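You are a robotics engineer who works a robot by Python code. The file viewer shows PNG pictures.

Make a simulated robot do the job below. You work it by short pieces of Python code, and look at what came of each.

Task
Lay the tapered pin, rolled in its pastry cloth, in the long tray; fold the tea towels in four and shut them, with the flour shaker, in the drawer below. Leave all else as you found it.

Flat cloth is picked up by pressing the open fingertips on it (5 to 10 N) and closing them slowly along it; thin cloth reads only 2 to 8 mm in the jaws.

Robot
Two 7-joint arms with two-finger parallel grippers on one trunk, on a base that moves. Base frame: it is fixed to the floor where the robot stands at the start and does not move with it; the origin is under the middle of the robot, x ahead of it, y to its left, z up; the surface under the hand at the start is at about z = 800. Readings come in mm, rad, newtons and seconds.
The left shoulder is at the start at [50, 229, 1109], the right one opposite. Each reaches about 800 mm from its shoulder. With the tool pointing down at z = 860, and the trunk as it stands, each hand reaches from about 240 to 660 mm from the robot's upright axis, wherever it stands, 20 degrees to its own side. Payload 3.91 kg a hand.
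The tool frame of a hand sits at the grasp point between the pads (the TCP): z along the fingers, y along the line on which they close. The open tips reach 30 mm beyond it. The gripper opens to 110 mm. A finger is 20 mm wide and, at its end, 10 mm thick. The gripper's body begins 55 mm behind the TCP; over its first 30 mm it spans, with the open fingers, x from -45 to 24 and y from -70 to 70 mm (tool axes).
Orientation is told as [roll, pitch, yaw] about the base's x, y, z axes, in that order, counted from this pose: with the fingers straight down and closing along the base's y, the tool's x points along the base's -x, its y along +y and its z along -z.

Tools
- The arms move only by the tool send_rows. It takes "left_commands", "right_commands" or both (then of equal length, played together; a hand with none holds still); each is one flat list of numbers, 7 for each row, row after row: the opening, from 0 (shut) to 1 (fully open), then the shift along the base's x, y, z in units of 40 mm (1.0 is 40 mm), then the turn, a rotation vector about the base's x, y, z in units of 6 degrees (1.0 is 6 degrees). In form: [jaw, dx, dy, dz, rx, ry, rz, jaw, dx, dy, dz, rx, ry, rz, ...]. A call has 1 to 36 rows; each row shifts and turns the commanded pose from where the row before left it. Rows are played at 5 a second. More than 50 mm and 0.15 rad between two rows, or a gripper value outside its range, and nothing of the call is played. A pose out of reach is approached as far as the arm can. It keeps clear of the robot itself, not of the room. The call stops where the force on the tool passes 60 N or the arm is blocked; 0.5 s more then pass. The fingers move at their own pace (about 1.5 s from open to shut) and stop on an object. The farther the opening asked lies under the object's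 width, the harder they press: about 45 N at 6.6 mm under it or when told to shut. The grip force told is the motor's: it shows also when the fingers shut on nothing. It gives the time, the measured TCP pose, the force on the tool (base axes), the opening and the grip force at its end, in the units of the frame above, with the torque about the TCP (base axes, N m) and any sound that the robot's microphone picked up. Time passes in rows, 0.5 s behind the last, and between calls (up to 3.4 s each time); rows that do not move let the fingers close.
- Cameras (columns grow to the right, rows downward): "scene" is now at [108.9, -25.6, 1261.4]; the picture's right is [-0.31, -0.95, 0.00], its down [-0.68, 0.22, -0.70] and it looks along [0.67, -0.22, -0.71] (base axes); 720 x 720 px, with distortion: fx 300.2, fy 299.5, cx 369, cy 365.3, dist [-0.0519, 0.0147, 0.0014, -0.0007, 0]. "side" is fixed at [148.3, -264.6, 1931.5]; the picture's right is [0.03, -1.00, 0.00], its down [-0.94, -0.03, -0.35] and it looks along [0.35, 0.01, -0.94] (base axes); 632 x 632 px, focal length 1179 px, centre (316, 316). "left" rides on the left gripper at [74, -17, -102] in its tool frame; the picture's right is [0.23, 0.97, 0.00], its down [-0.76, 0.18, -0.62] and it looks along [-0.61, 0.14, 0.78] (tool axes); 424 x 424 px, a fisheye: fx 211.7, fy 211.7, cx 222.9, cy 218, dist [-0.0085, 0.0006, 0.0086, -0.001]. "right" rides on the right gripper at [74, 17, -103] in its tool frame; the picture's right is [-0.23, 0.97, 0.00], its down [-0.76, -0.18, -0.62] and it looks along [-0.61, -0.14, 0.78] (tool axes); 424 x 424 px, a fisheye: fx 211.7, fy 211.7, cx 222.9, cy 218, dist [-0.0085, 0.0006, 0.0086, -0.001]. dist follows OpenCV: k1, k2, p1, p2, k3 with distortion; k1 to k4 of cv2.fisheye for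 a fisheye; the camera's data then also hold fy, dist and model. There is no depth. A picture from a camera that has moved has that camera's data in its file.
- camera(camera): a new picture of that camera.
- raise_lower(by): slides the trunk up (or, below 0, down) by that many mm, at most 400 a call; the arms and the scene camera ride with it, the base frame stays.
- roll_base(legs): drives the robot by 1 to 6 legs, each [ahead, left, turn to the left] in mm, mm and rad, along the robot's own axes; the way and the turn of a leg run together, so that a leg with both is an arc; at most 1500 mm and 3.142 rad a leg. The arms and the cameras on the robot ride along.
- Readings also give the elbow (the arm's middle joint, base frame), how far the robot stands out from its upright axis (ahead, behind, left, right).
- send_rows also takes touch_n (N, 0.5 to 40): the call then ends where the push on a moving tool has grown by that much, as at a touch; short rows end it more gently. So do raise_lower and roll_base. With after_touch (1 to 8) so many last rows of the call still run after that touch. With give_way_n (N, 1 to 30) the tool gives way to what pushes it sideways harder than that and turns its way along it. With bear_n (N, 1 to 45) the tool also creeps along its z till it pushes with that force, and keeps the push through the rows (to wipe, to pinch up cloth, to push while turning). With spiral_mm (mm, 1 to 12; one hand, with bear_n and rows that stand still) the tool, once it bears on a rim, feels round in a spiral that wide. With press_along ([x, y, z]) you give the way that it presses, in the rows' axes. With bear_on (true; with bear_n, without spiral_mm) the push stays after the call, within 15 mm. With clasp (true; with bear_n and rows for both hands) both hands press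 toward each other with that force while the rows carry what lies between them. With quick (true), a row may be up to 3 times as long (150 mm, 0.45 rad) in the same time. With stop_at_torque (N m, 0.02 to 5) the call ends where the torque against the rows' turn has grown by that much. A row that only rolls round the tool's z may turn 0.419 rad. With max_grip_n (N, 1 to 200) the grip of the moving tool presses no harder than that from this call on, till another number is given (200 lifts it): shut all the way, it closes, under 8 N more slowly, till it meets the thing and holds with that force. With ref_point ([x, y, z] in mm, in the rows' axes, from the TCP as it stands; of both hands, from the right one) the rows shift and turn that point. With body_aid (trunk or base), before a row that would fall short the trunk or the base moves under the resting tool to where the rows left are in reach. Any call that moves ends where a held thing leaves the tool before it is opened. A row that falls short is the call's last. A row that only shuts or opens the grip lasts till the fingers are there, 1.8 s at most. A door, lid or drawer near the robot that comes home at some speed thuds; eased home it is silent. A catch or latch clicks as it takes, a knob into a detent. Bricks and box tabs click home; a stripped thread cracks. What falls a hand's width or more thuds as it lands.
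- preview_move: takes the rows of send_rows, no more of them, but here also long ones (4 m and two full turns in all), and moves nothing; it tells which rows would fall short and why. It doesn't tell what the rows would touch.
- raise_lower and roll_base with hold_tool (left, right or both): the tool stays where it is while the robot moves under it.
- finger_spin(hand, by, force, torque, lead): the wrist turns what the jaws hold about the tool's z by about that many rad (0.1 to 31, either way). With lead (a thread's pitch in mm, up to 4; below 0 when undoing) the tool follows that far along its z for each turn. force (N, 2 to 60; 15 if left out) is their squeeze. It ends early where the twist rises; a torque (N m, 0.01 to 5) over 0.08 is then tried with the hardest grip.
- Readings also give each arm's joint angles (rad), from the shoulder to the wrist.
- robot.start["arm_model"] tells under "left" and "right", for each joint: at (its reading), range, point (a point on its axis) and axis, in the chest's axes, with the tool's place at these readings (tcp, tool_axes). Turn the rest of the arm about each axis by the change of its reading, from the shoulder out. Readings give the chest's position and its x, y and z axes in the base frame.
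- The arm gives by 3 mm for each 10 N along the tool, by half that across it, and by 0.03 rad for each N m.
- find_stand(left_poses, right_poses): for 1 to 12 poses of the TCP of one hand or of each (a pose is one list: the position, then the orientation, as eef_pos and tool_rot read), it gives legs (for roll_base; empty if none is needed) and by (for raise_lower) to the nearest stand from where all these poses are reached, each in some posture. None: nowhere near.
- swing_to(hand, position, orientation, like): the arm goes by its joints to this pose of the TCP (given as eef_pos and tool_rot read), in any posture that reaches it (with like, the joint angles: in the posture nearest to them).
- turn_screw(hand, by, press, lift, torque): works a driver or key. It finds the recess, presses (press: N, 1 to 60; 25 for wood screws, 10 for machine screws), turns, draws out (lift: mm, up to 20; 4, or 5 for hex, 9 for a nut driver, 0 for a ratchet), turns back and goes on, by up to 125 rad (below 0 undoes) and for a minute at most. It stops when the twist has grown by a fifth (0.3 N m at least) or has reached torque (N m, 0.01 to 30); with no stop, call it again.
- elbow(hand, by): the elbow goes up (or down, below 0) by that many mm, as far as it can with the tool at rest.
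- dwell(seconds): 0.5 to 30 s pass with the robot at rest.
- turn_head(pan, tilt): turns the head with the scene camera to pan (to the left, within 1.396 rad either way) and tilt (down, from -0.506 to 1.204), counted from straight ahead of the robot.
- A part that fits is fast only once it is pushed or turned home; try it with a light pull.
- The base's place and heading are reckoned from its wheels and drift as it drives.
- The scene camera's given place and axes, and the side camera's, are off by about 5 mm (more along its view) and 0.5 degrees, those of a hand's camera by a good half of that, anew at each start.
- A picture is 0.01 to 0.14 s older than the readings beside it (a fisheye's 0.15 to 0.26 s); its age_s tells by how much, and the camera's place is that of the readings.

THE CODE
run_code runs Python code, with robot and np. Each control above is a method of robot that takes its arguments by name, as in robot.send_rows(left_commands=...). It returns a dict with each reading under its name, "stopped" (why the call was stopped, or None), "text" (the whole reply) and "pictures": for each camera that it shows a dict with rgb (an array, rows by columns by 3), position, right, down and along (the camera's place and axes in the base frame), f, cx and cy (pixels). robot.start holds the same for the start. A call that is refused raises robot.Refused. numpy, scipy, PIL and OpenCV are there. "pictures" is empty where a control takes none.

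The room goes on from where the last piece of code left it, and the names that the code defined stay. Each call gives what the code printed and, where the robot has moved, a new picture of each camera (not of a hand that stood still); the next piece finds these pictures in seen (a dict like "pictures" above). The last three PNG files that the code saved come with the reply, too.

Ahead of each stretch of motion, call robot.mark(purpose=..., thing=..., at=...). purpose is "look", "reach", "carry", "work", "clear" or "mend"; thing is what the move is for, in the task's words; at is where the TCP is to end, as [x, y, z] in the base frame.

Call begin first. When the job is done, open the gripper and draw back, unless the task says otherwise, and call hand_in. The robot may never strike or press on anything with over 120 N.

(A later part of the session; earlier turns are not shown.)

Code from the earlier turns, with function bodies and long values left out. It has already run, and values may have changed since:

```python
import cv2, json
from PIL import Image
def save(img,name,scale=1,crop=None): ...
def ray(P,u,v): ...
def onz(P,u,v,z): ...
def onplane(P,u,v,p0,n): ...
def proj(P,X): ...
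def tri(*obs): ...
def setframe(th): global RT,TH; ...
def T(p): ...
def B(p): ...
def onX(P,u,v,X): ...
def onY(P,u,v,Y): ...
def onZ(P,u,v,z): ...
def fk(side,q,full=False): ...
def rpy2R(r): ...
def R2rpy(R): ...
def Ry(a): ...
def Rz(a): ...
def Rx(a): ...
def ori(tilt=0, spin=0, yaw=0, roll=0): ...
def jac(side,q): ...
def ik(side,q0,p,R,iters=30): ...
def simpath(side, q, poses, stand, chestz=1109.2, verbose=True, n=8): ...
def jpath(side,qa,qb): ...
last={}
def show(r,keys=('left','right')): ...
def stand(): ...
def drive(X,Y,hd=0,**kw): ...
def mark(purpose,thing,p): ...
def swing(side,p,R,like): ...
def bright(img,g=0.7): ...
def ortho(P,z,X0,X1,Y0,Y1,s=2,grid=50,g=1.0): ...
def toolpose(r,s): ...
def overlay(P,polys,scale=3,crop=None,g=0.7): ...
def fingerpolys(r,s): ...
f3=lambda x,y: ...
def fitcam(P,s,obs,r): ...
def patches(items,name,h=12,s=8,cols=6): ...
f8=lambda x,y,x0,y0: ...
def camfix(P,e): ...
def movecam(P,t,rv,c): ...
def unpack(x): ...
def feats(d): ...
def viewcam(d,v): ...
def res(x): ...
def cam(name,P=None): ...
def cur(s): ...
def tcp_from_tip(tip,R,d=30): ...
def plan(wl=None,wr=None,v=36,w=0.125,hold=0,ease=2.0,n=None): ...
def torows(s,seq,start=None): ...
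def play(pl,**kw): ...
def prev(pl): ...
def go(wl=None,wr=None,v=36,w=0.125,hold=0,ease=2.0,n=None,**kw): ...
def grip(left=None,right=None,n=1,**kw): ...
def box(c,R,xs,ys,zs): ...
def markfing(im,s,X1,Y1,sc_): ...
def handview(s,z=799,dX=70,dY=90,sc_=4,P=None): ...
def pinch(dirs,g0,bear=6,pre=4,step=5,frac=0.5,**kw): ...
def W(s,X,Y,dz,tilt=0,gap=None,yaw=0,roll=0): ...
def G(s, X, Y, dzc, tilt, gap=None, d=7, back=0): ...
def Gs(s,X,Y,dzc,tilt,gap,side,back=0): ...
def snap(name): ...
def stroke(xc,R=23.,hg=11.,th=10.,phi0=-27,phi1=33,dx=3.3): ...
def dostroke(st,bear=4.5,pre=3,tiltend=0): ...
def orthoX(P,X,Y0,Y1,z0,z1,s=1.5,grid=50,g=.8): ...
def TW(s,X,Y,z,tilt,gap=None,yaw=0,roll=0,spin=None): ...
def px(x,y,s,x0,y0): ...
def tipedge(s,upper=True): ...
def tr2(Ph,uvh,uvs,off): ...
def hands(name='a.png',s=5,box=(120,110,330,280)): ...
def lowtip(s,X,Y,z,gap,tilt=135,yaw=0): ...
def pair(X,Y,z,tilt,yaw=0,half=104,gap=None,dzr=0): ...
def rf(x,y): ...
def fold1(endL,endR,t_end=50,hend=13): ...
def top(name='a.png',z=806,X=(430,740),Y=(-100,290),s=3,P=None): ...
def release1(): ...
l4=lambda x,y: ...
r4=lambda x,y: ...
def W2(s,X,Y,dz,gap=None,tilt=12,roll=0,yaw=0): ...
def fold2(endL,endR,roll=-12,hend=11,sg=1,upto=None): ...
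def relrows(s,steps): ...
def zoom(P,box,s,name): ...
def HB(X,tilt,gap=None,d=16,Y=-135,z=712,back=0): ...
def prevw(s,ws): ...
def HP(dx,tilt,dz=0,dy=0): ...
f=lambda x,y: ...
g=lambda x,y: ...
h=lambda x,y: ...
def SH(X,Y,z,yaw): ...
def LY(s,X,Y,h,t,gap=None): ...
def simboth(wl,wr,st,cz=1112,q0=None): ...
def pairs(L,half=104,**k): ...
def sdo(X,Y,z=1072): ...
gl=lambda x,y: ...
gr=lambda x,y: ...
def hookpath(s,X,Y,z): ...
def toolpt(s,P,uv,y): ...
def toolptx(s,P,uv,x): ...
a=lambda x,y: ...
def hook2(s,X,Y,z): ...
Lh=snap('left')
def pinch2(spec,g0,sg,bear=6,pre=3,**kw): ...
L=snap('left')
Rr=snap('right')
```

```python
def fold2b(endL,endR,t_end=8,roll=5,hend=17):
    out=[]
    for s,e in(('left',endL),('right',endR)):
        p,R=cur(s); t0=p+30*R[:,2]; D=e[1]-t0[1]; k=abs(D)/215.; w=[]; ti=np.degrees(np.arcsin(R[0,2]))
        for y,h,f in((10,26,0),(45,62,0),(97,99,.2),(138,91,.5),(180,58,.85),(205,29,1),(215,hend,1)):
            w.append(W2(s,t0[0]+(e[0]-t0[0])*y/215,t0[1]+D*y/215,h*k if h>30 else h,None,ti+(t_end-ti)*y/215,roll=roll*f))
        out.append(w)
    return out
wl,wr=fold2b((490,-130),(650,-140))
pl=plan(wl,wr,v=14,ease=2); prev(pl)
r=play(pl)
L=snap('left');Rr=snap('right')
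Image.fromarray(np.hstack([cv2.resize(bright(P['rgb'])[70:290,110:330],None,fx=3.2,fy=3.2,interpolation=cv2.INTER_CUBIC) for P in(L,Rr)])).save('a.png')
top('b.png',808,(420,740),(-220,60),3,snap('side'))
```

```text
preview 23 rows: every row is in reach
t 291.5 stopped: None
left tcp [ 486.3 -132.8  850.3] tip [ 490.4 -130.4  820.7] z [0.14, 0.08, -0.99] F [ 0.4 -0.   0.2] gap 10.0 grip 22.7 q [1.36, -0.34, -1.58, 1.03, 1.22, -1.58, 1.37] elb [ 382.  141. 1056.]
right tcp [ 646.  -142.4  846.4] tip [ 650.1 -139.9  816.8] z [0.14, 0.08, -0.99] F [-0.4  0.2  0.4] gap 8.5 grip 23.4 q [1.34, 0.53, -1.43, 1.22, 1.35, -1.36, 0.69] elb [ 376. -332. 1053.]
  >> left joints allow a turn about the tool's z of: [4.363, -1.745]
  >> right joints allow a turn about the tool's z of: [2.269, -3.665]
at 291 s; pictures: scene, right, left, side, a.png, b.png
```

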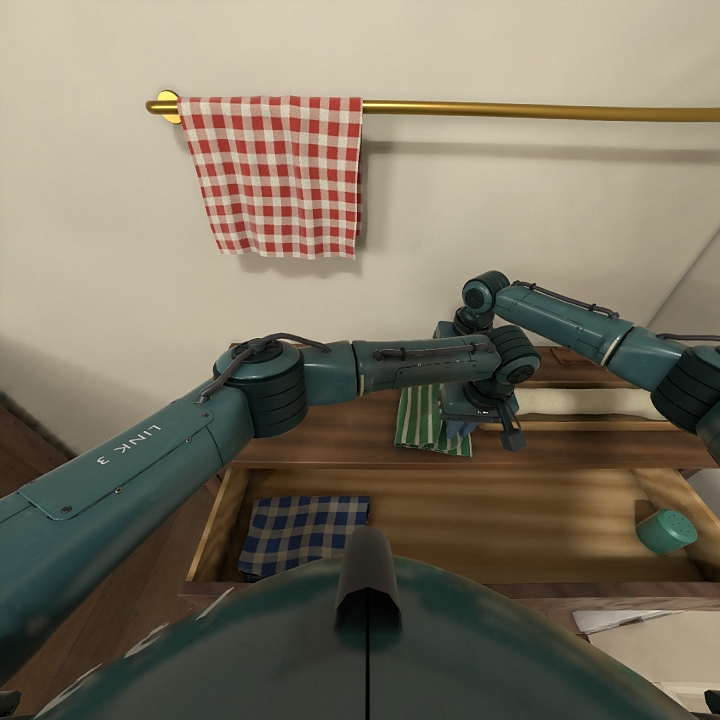

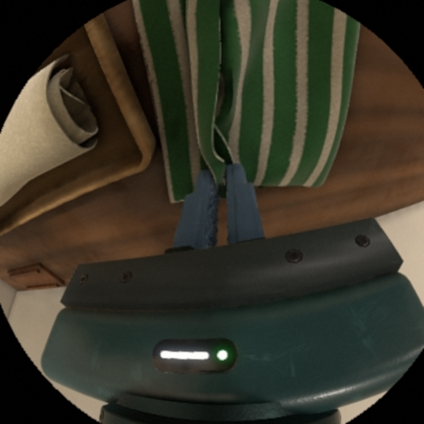

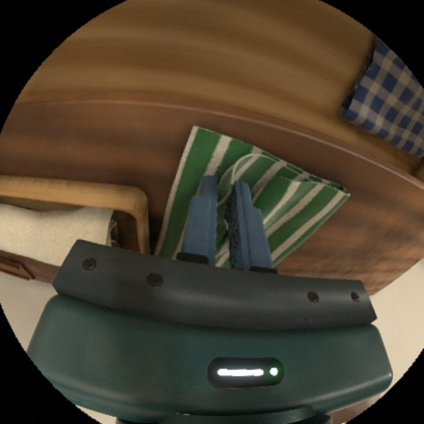

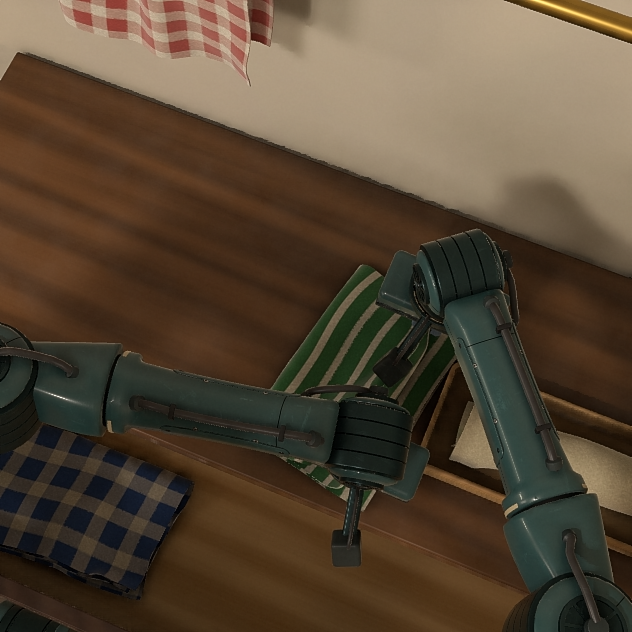

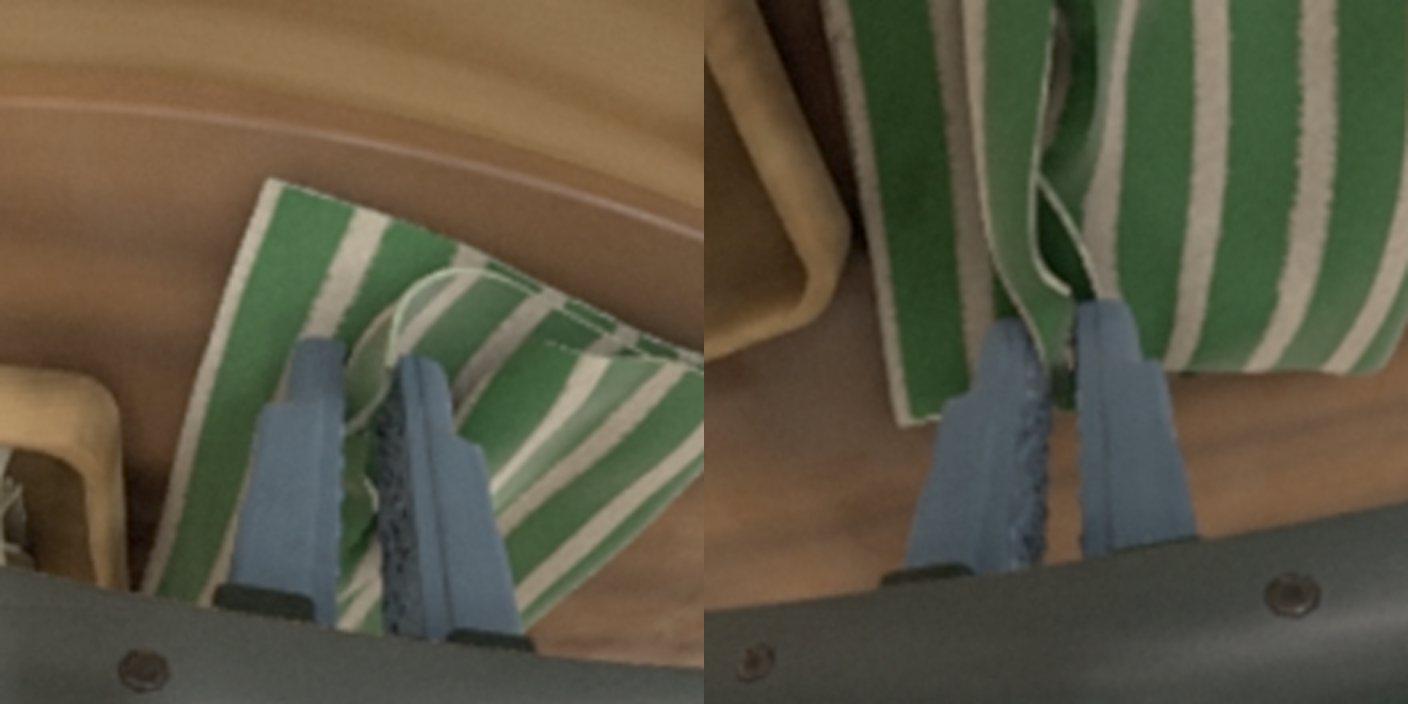

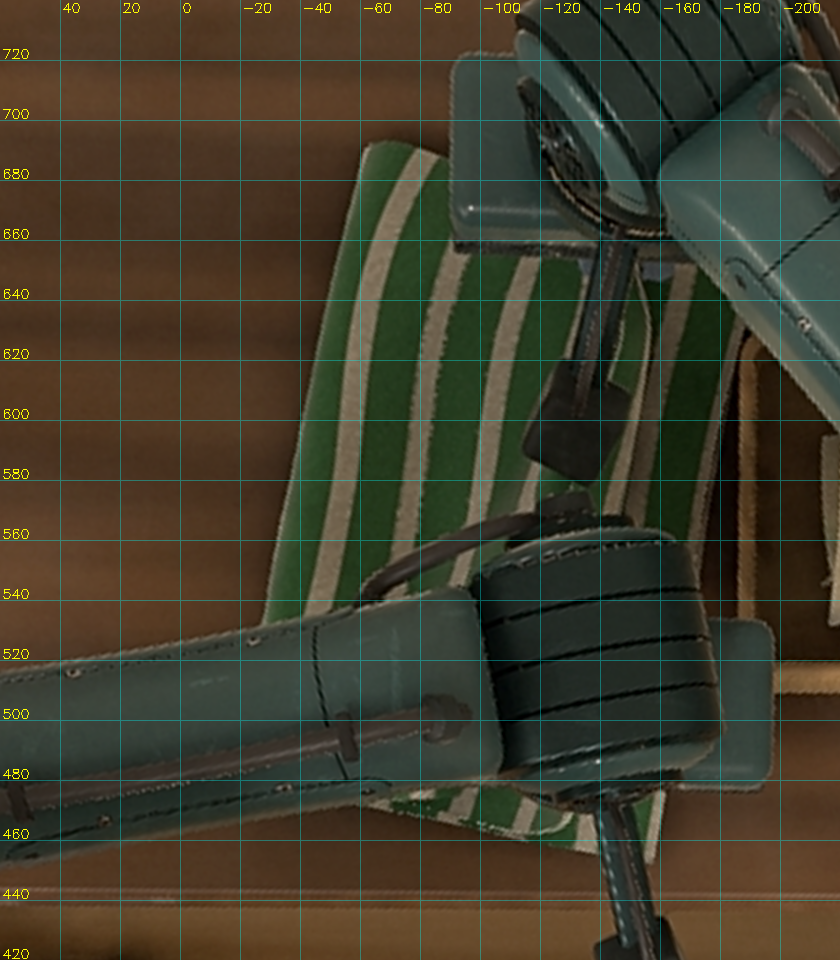

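```python
mark('clear','green tea towel edge',[570,-150,848])
st=[(18,(0,-4,0)),(26,(0,-4,0)),(34,(0,-4,0)),(34,(0,0,0))]
r=show(robot.send_rows(left_commands=relrows('left',st),right_commands=relrows('right',st)))
L=snap('left');Rr=snap('right')
Image.fromarray(np.hstack([cv2.resize(bright(P['rgb'])[70:290,110:330],None,fx=3.2,fy=3.2,interpolation=cv2.INTER_CUBIC) for P in(L,Rr)])).save('a.png')
Image.fromarray(np.hstack([handview('left',812,55,70,5),handview('right',808,55,70,5)])).save('b.png')
```

```text
t 292.4 stopped: None
left tcp [ 486.3 -145.1  850. ] tip [ 490.4 -142.6  820.4] z [0.14, 0.08, -0.99] F [0.7 0.1 0.3] gap 34.4 grip 0.0 q [1.36, -0.39, -1.58, 0.95, 1.22, -1.57, 1.34] elb [ 375.  127. 1057.]
right tcp [ 645.6 -155.1  846.6] tip [ 649.7 -152.5  817. ] z [0.14, 0.08, -0.99] F [-0.2  0.2  0.4] gap 33.7 grip 0.1 q [1.33, 0.55, -1.42, 1.22, 1.36, -1.36, 0.67] elb [ 372. -339. 1053.]
  >> left joints allow a turn about the tool's z of: [4.363, -1.745]
  >> right joints allow a turn about the tool's z of: [2.269, -3.665]
at 292 s; pictures: scene, right, left, side, a.png, b.png
```

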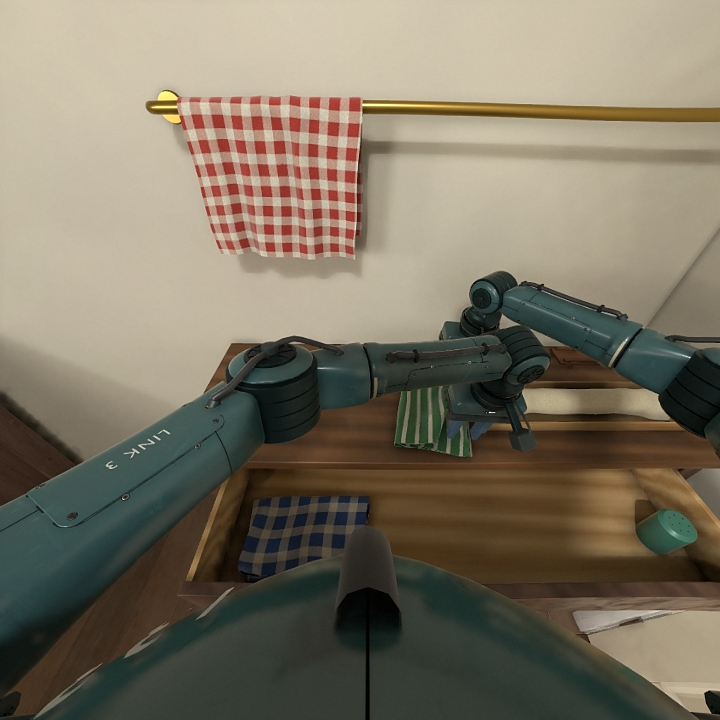

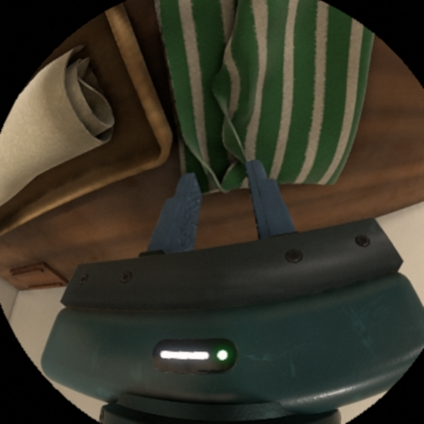

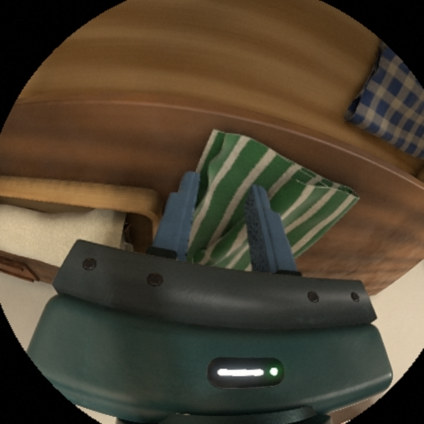

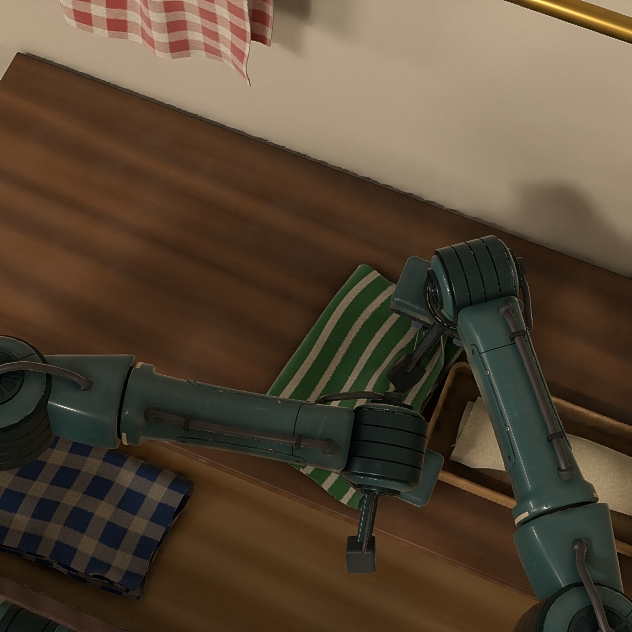

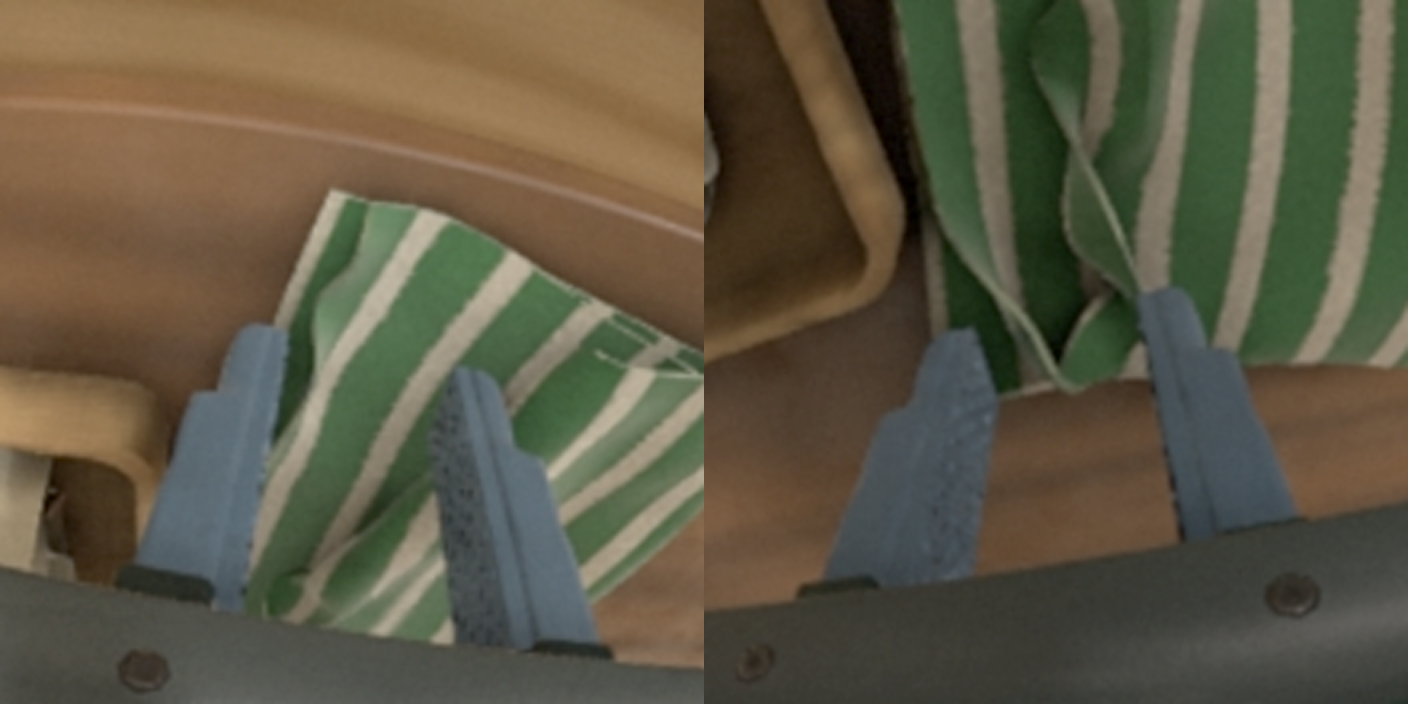

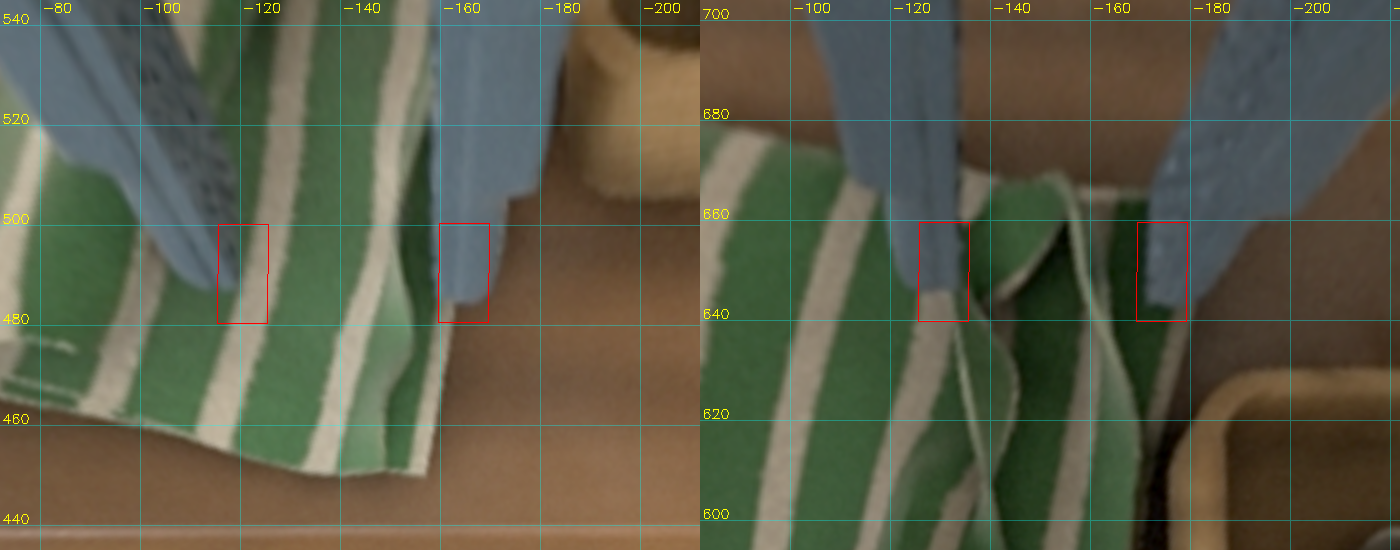

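```python
mark('clear','green tea towel',[500,200,930])
wl=[W2('left',490,-138,45,34,8,roll=2),TW('left',495,-40,885,14,36,spin=-20),TW('left',505,110,900,26,36,spin=-65),TW('left',520,190,905,36,36)]
r=go(wl,None,v=30,ease=2.5)
Sd=snap('side'); Rr=snap('right'); Sc=snap('scene')
top('a.png',808,(420,740),(-220,60),3,Sd); zoom(Sc,(380,350,500,470),8,'b.png')
Image.fromarray(ortho(Rr,808,470,700,-220,0,4,grid=20,g=.7)).save('c.png')
```

```text
t 296.3 stopped: None
left tcp [502.5 190.7 929.6] tip [520.1 190.5 905.4] z [0.59, -0.0, -0.81] F [0.8 0.1 0.7] gap 34.4 grip 0.0 q [1.67, 0.83, -1.8, 2.25, 0.88, -1.34, -0.03] elb [ 324.  480. 1134.]
  >> left joints allow a turn about the tool's z of: [3.316, -4.363]
  >> the trunk leant on something, up to 29 N
at 296 s; pictures: scene, left, side, a.png, b.png, c.png
```

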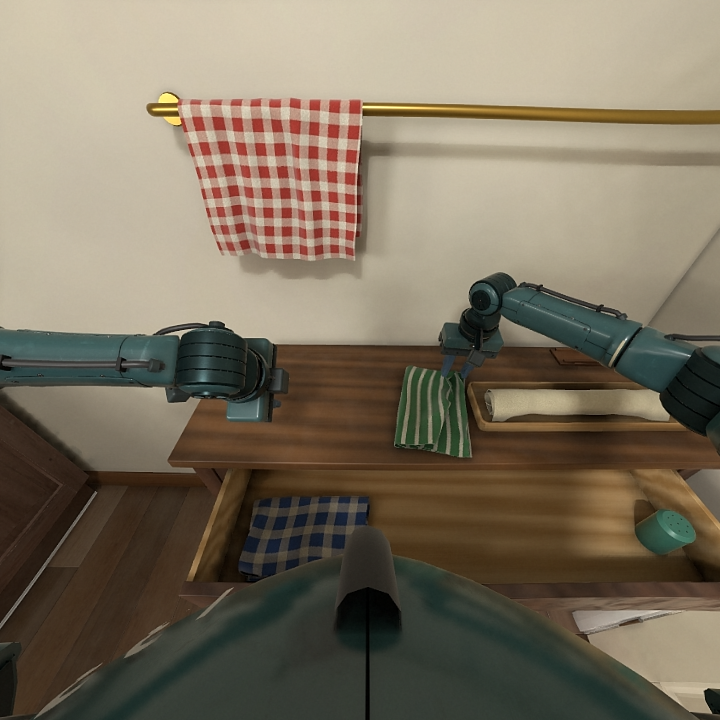

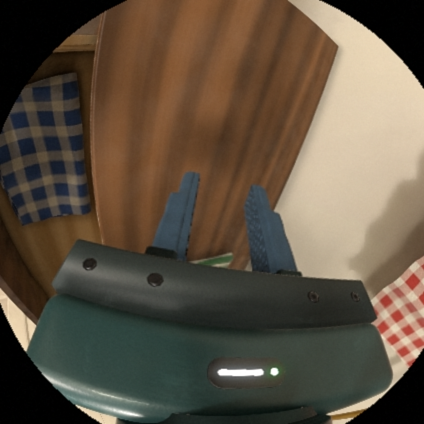

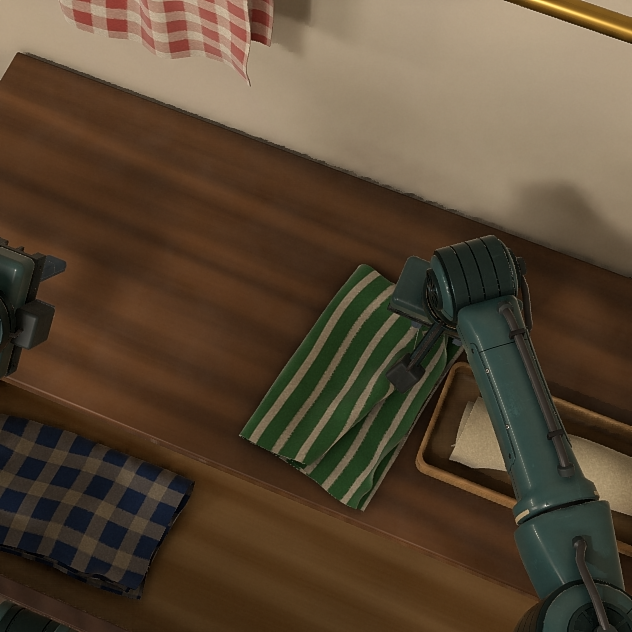

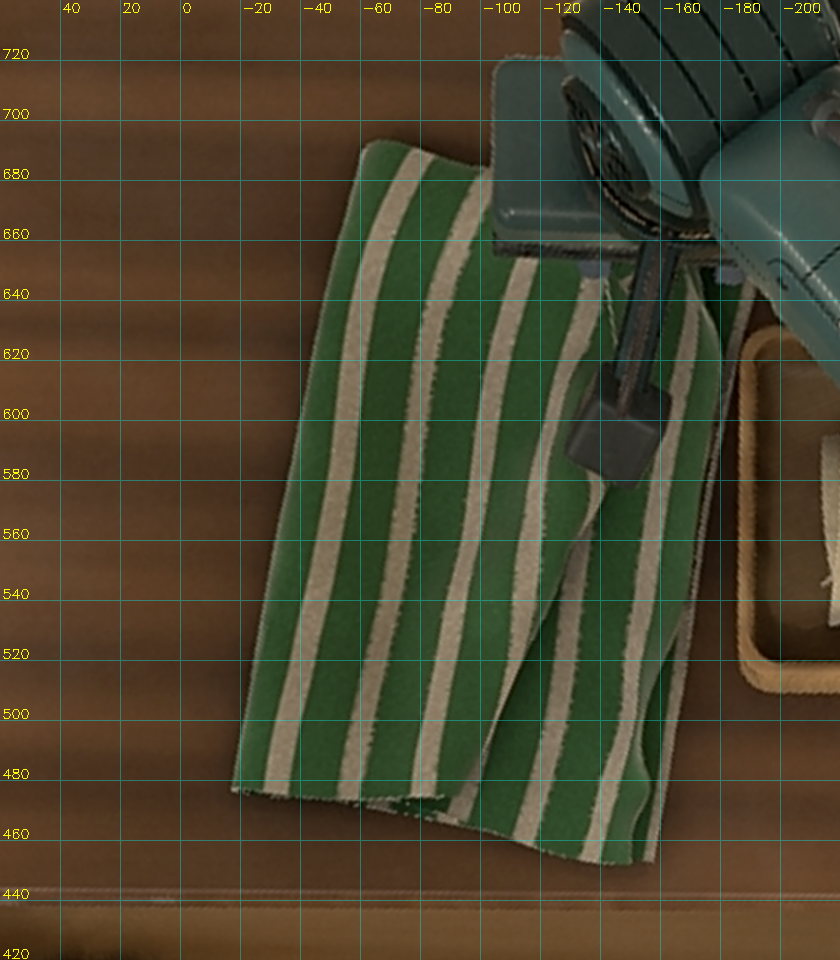

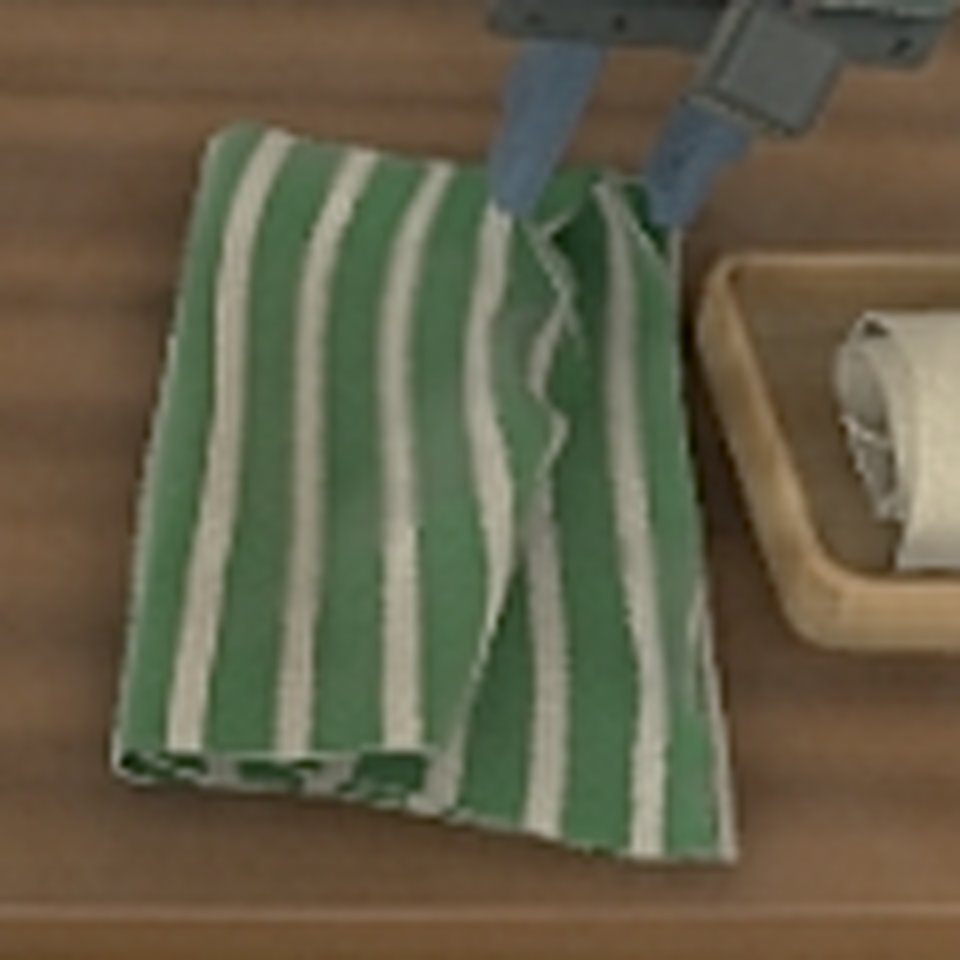

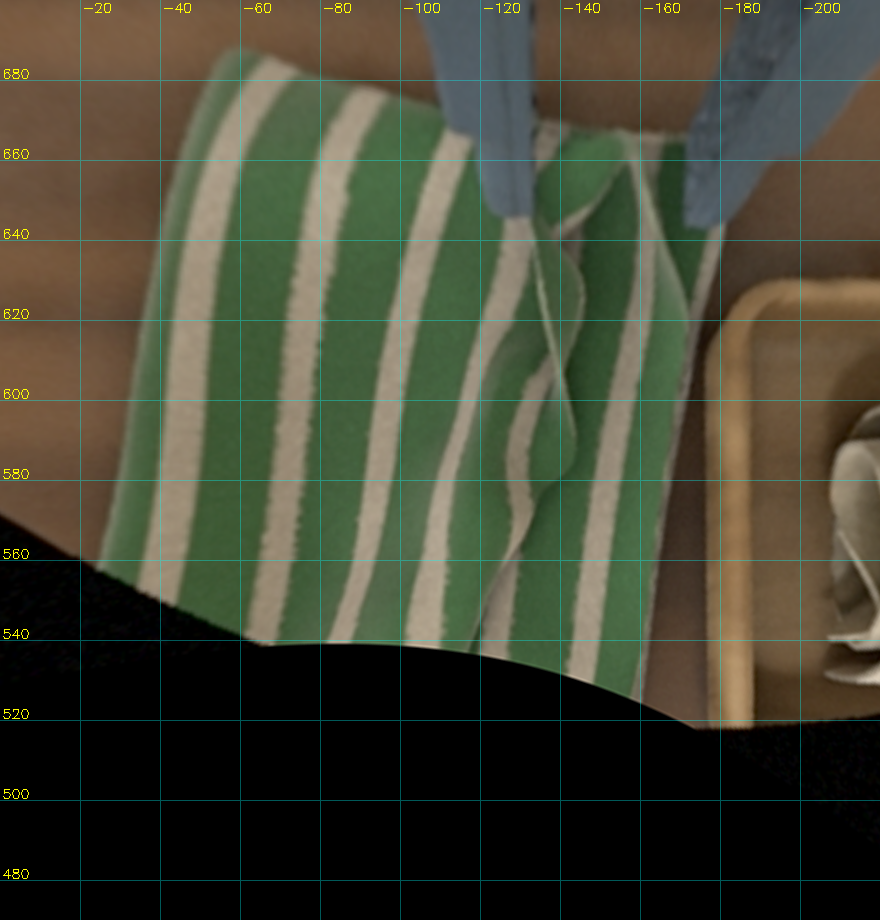

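```python
def fakecam(s,tcp,R):
    P=dict(cam(s)); p0,R0_=toolpose(last,s); M=(RT@R)@R0_.T
    P['position']=B(tcp)+M@(np.array(P['position'])-p0)
    for k in('right','down','along'): P[k]=M@np.array(P[k])
    return P
snap('left');snap('right')
c189L=fakecam('left',[377.3,177.5,884.9],ori(22,-90,-4)); c189R=fakecam('right',[372.8,-134.5,884.3],ori(25.3,90)); c201R=fakecam('right',[213.6,-136.7,725],ori(15,90))
for nm,obs in(('right knee',((c189L,73,186),(c189R,390,112),(c201R,300,132))),('left knee',((c189L,55,98),(c189R,383,197),(c201R,305,215)))):
    X,e=tri(*obs); print(nm,T(X).round(),e,'robot frame',(T(X)-[-2,50.6,0]).round())
for z in(300,400,500,600,650): print(z,onZ(Sd,30,615,z).round(),onZ(Sd,12,601,z).round())
print(T(last['chest position']),last['trunk travel left (down, up)'],last['stands out'])
print([k for k in robot.start.keys()])
```

```text
right knee [143. -78. 400.] [15.2, 12.6, 12.9] robot frame [ 145. -128.  400.]
left knee [125. 183. 370.] [18.9, 4.9, 23.7] robot frame [127. 132. 370.]
300 [252. 225. 300.] [259. 256. 300.]
400 [251. 200. 400.] [258. 229. 400.]
500 [249. 174. 500.] [256. 201. 500.]
600 [248. 148. 600.] [254. 173. 600.]
650 [247. 135. 650.] [253. 159. 650.]
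[  52.8   34.  1117. ] [-334.0, 169.0] [630.0, 300.0, 510.0, 440.0]
['stopped', 'text', 'time', 'left_eef_pos', 'left_tool_rot', 'left_ft_force', 'left_ft_torque', 'left_finger_gap', 'left_finger_force', 'left_joint angles', 'left_elbow', 'right_eef_pos', 'right_tool_rot', 'right_ft_force', 'right_ft_torque', 'right_finger_gap', 'right_finger_force', 'right_joint angles', 'right_elbow', 'trunk travel left (down, up)', 'robot x, y, heading', 'stands out', 'chest position', 'chest axes', 'head pan, tilt', 'pictures', 'arm_model']
at 296 s; pictures: none, as the robot has not moved
```

```python
for uv in((277,130),(300,132),(330,165),(350,185),(385,215),(420,240),(345,128),(400,132),(422,138)):
    print(uv,(onY(c201R,*uv,-78)-[-2,50.6,0]).round())
for uv in((92,195),(73,186),(55,215),(20,250),(0,275),(30,205),(0,235)):
    print('L',uv,(onY(c189L,*uv,-78)-[-2,50.6,0]).round())
print(robot.start['text'])
```

```text
(277, 130) [ 202. -129.  399.]
(300, 132) [ 157. -129.  421.]
(330, 165) [ 125. -129.  566.]
(350, 185) [ 110. -129.  615.]
(385, 215) [  84. -129.  667.]
(420, 240) [  58. -129.  701.]
(345, 128) [  62. -129.  399.]
(400, 132) [ -61. -129.  409.]
(422, 138) [-103. -129.  435.]
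L (92, 195) [ 200. -129.  456.]
L (73, 186) [ 127. -129.  391.]
L (55, 215) [  99. -129.  525.]
L (20, 250) [  23. -129.  636.]
L (0, 275) [ -16. -129.  703.]
L (30, 205) [  -7. -129.  460.]
L (0, 235) [ -71. -129.  573.]
time: 0.0
left_eef_pos: [413.3, -24.0, 970.6]
left_tool_rot: [-0.002, 0.002, -0.009]
left_ft_force: [0.0, 0.0, 0.0]
left_ft_torque: [0.0, 0.0, 0.0]
left_finger_gap: 109.9
left_finger_force: 0.2
left_joint angles: [1.639, 0.197, -1.487, 1.637, -1.496, 1.662, -1.703]
left_elbow: [357.0, 269.9, 1132.0]
right_eef_pos: [330.4, -352.4, 1004.5]
right_tool_rot: [-0.004, 0.002, 0.002]
right_ft_force: [0.0, 0.0, 0.0]
right_ft_torque: [0.0, 0.0, 0.0]
right_finger_gap: 109.9
right_finger_force: 0.0
right_joint angles: [-0.103, 1.934, 0.229, 2.178, 1.932, -1.464, 0.646]
right_elbow: [81.2, -516.9, 1220.9]
trunk travel left (down, up): [-329.0, 174.0]
robot x, y, heading: [0.6, -0.2, -0.003]
stands out: [460.0, 300.0, 320.0, 590.0]
chest position: [0.0, 0.1, 1109.2]
chest axes: [[1.0, 0.0, 0.0], [0.0, 1.0, 0.0], [0.0, 0.0, 1.0]]
head pan, tilt: [-0.312, 0.791]
at 296 s; pictures: none, as the robot has not moved
```

```python
mark('mend','green tea towel: free the tucked top edge',[496,-103,865])
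wl=[TW('left',505,100,895,24,34,spin=-62),TW('left',498,-30,872,12,34,spin=-18),W2('left',500,-100,34,34,8,roll=-4)]
p,R=cur('right')
r=go(wl,None,v=22,w=0.1,ease=3)
wr=[W2('right',649,-166,15,34,8,roll=0),W2('right',648,-181,11,34,8,roll=-4),W2('right',648,-187,9,34,8,roll=-4)]
r=go(None,wr,v=8,ease=1.2)
st=[(34,(0,-1,-1.5)),(34,(0,0,0)),(34,(0,0,0)),(34,(0,0,0))]
r=show(robot.send_rows(right_commands=relrows('right',st),bear_n=4),('right',))
L=snap('left');Rr=snap('right')
Image.fromarray(np.hstack([cv2.resize(bright(P['rgb'])[40:290,110:330],None,fx=3.2,fy=3.2,interpolation=cv2.INTER_CUBIC) for P in(L,Rr)])).save('a.png')
Image.fromarray(np.hstack([handview('left',814,55,70,5),handview('right',806,55,70,5)])).save('b.png')
```

```text
t 300.8 stopped: None
left tcp [495.3 -98.5 867.5] tip [ 499.5 -100.4  837.8] z [0.14, -0.06, -0.99] F [ 0.4 -0.   0.3] gap 34.4 grip 0.1 q [1.38, -0.12, -1.52, 1.29, 1.24, -1.5, 1.41] elb [ 401.  206. 1055.]
  >> left joints allow a turn about the tool's z of: [4.363, -1.92]
t 302.4 stopped: None
right tcp [ 644.2 -185.5  837.6] tip [ 648.3 -187.4  807.9] z [0.14, -0.06, -0.99] F [-0.5  0.2  0.1] gap 33.7 grip 0.2 q [1.36, 0.56, -1.5, 1.23, 1.29, -1.4, 0.68] elb [ 372. -342. 1059.]
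  >> right joints allow a turn about the tool's z of: [2.967, -3.665]
t 303.5 stopped: None
right tcp [ 644.7 -186.2  831.6] tip [ 648.9 -188.   801.9] z [0.14, -0.06, -0.99] F [-1.1 -0.2  2.3] gap 33.7 grip 0.0 q [1.35, 0.56, -1.5, 1.22, 1.28, -1.39, 0.67] elb [ 372. -341. 1056.]
  >> right joints allow a turn about the tool's z of: [2.443, -3.665]
at 304 s; pictures: scene, right, left, side, a.png, b.png
```

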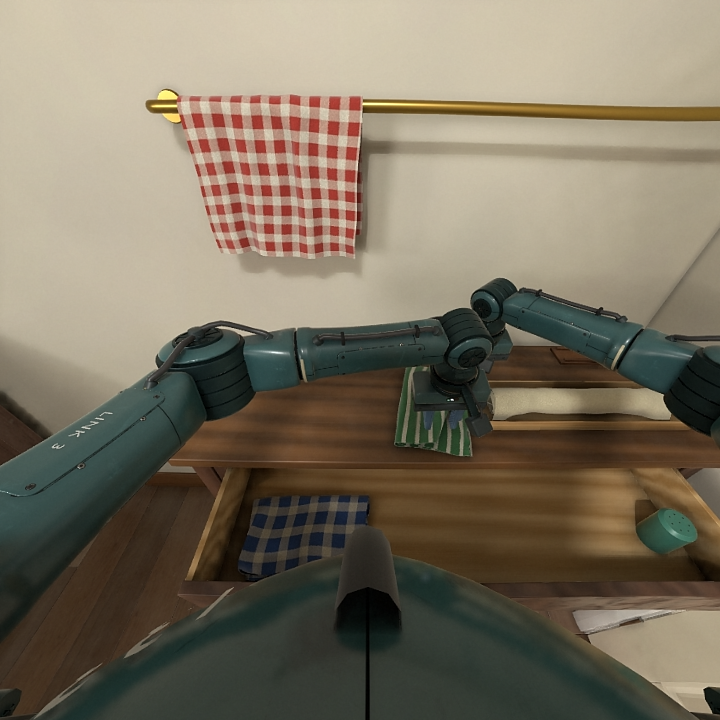

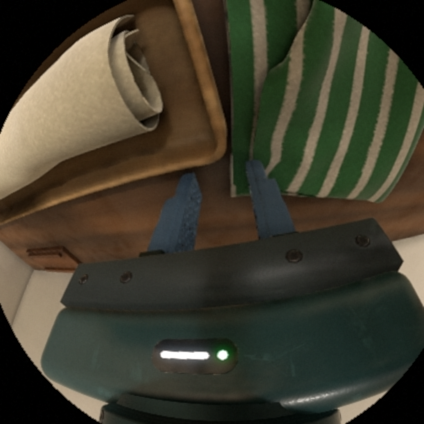

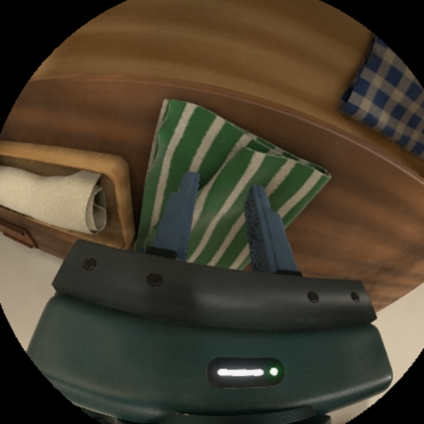

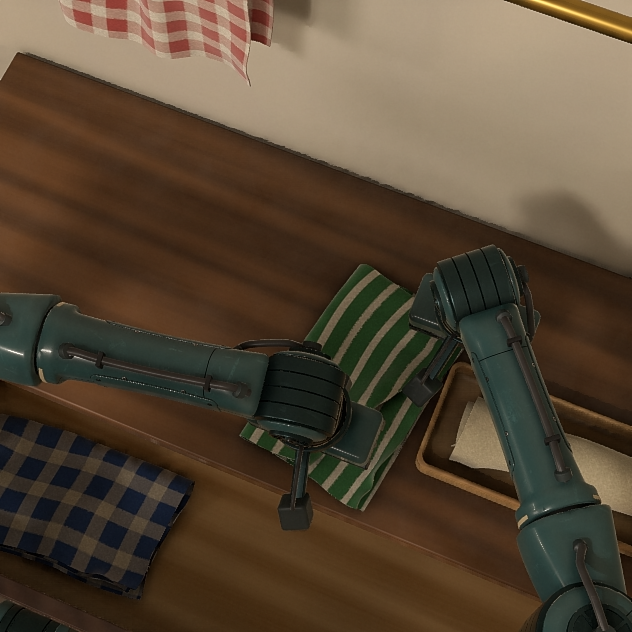

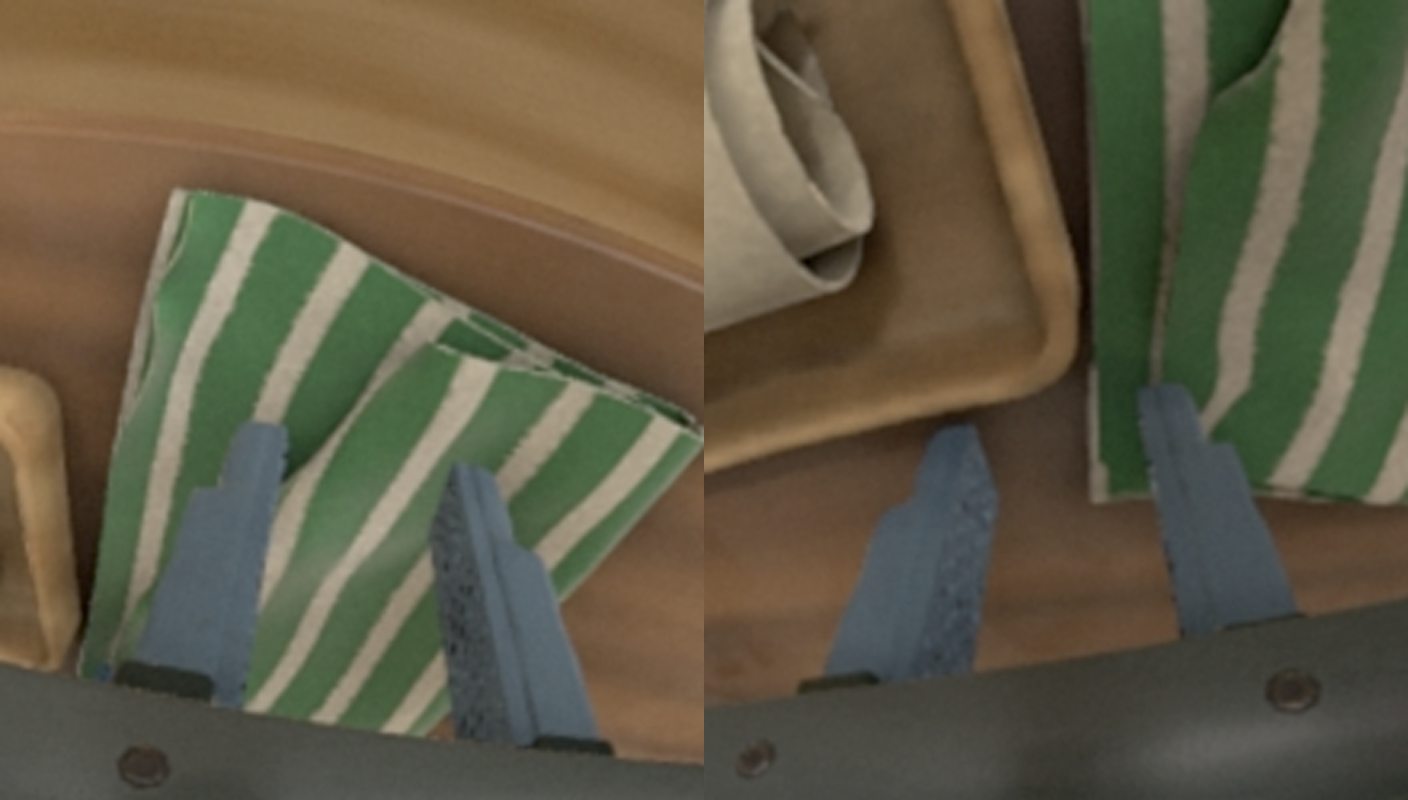

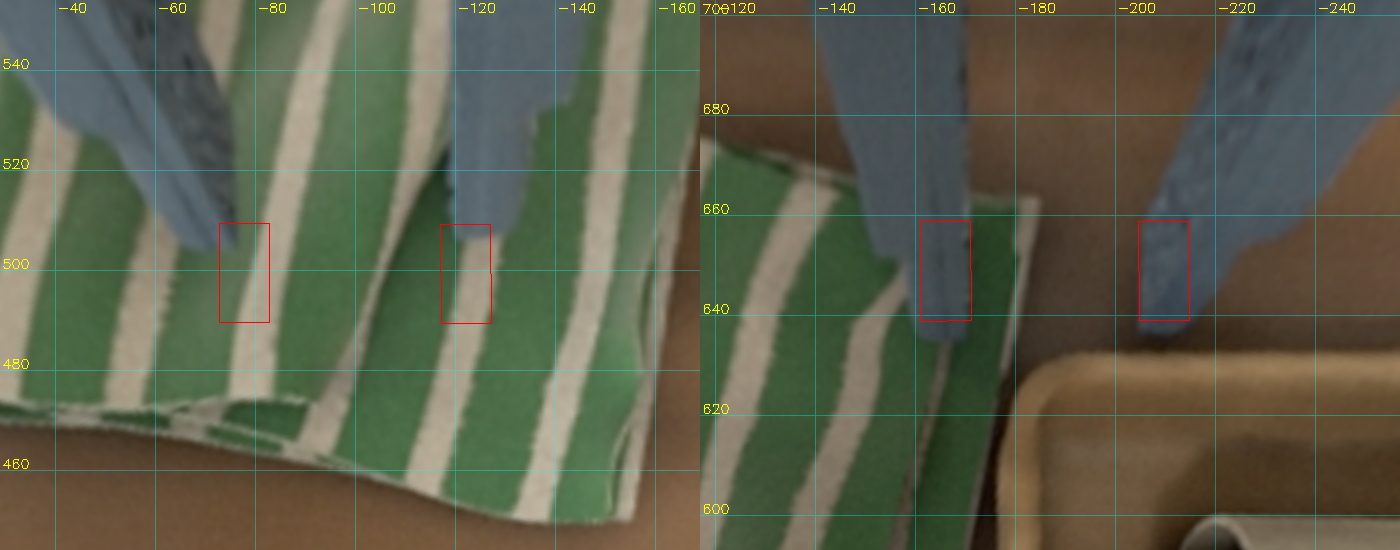

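```python
r=go([W2('left',499,-96,20,34,8,roll=-2),W2('left',498,-96,8,34,8,roll=0)],None,v=8,ease=1.2)
st=[(27,(0,0,0)),(20,(0,0,0)),(13,(0,0,0)),(0,(0,0,0)),(0,(0,0,0)),(0,(0,0,0))]
r=show(robot.send_rows(left_commands=relrows('left',st),max_grip_n=15),('left',))
L=snap('left'); zoom(L,(130,80,340,280),5,'a.png')
```

```text
t 304.8 stopped: None
left tcp [494.1 -95.9 842.1] tip [498.2 -96.  812.4] z [0.14, -0.0, -0.99] F [0.2 0.5 0.7] gap 34.4 grip 0.1 q [1.35, -0.16, -1.57, 1.24, 1.21, -1.51, 1.41] elb [ 398.  196. 1046.]
  >> left joints allow a turn about the tool's z of: [4.363, -1.92]
t 308.1 stopped: None
left tcp [493.5 -95.9 842.1] tip [497.8 -96.  812.4] z [0.14, -0.0, -0.99] F [0.4 0.5 0.8] gap 2.6 grip 14.1 q [1.34, -0.16, -1.57, 1.24, 1.21, -1.51, 1.41] elb [ 398.  196. 1045.]
  >> left joints allow a turn about the tool's z of: [4.363, -1.92]
at 308 s; pictures: scene, left, side, a.png
```

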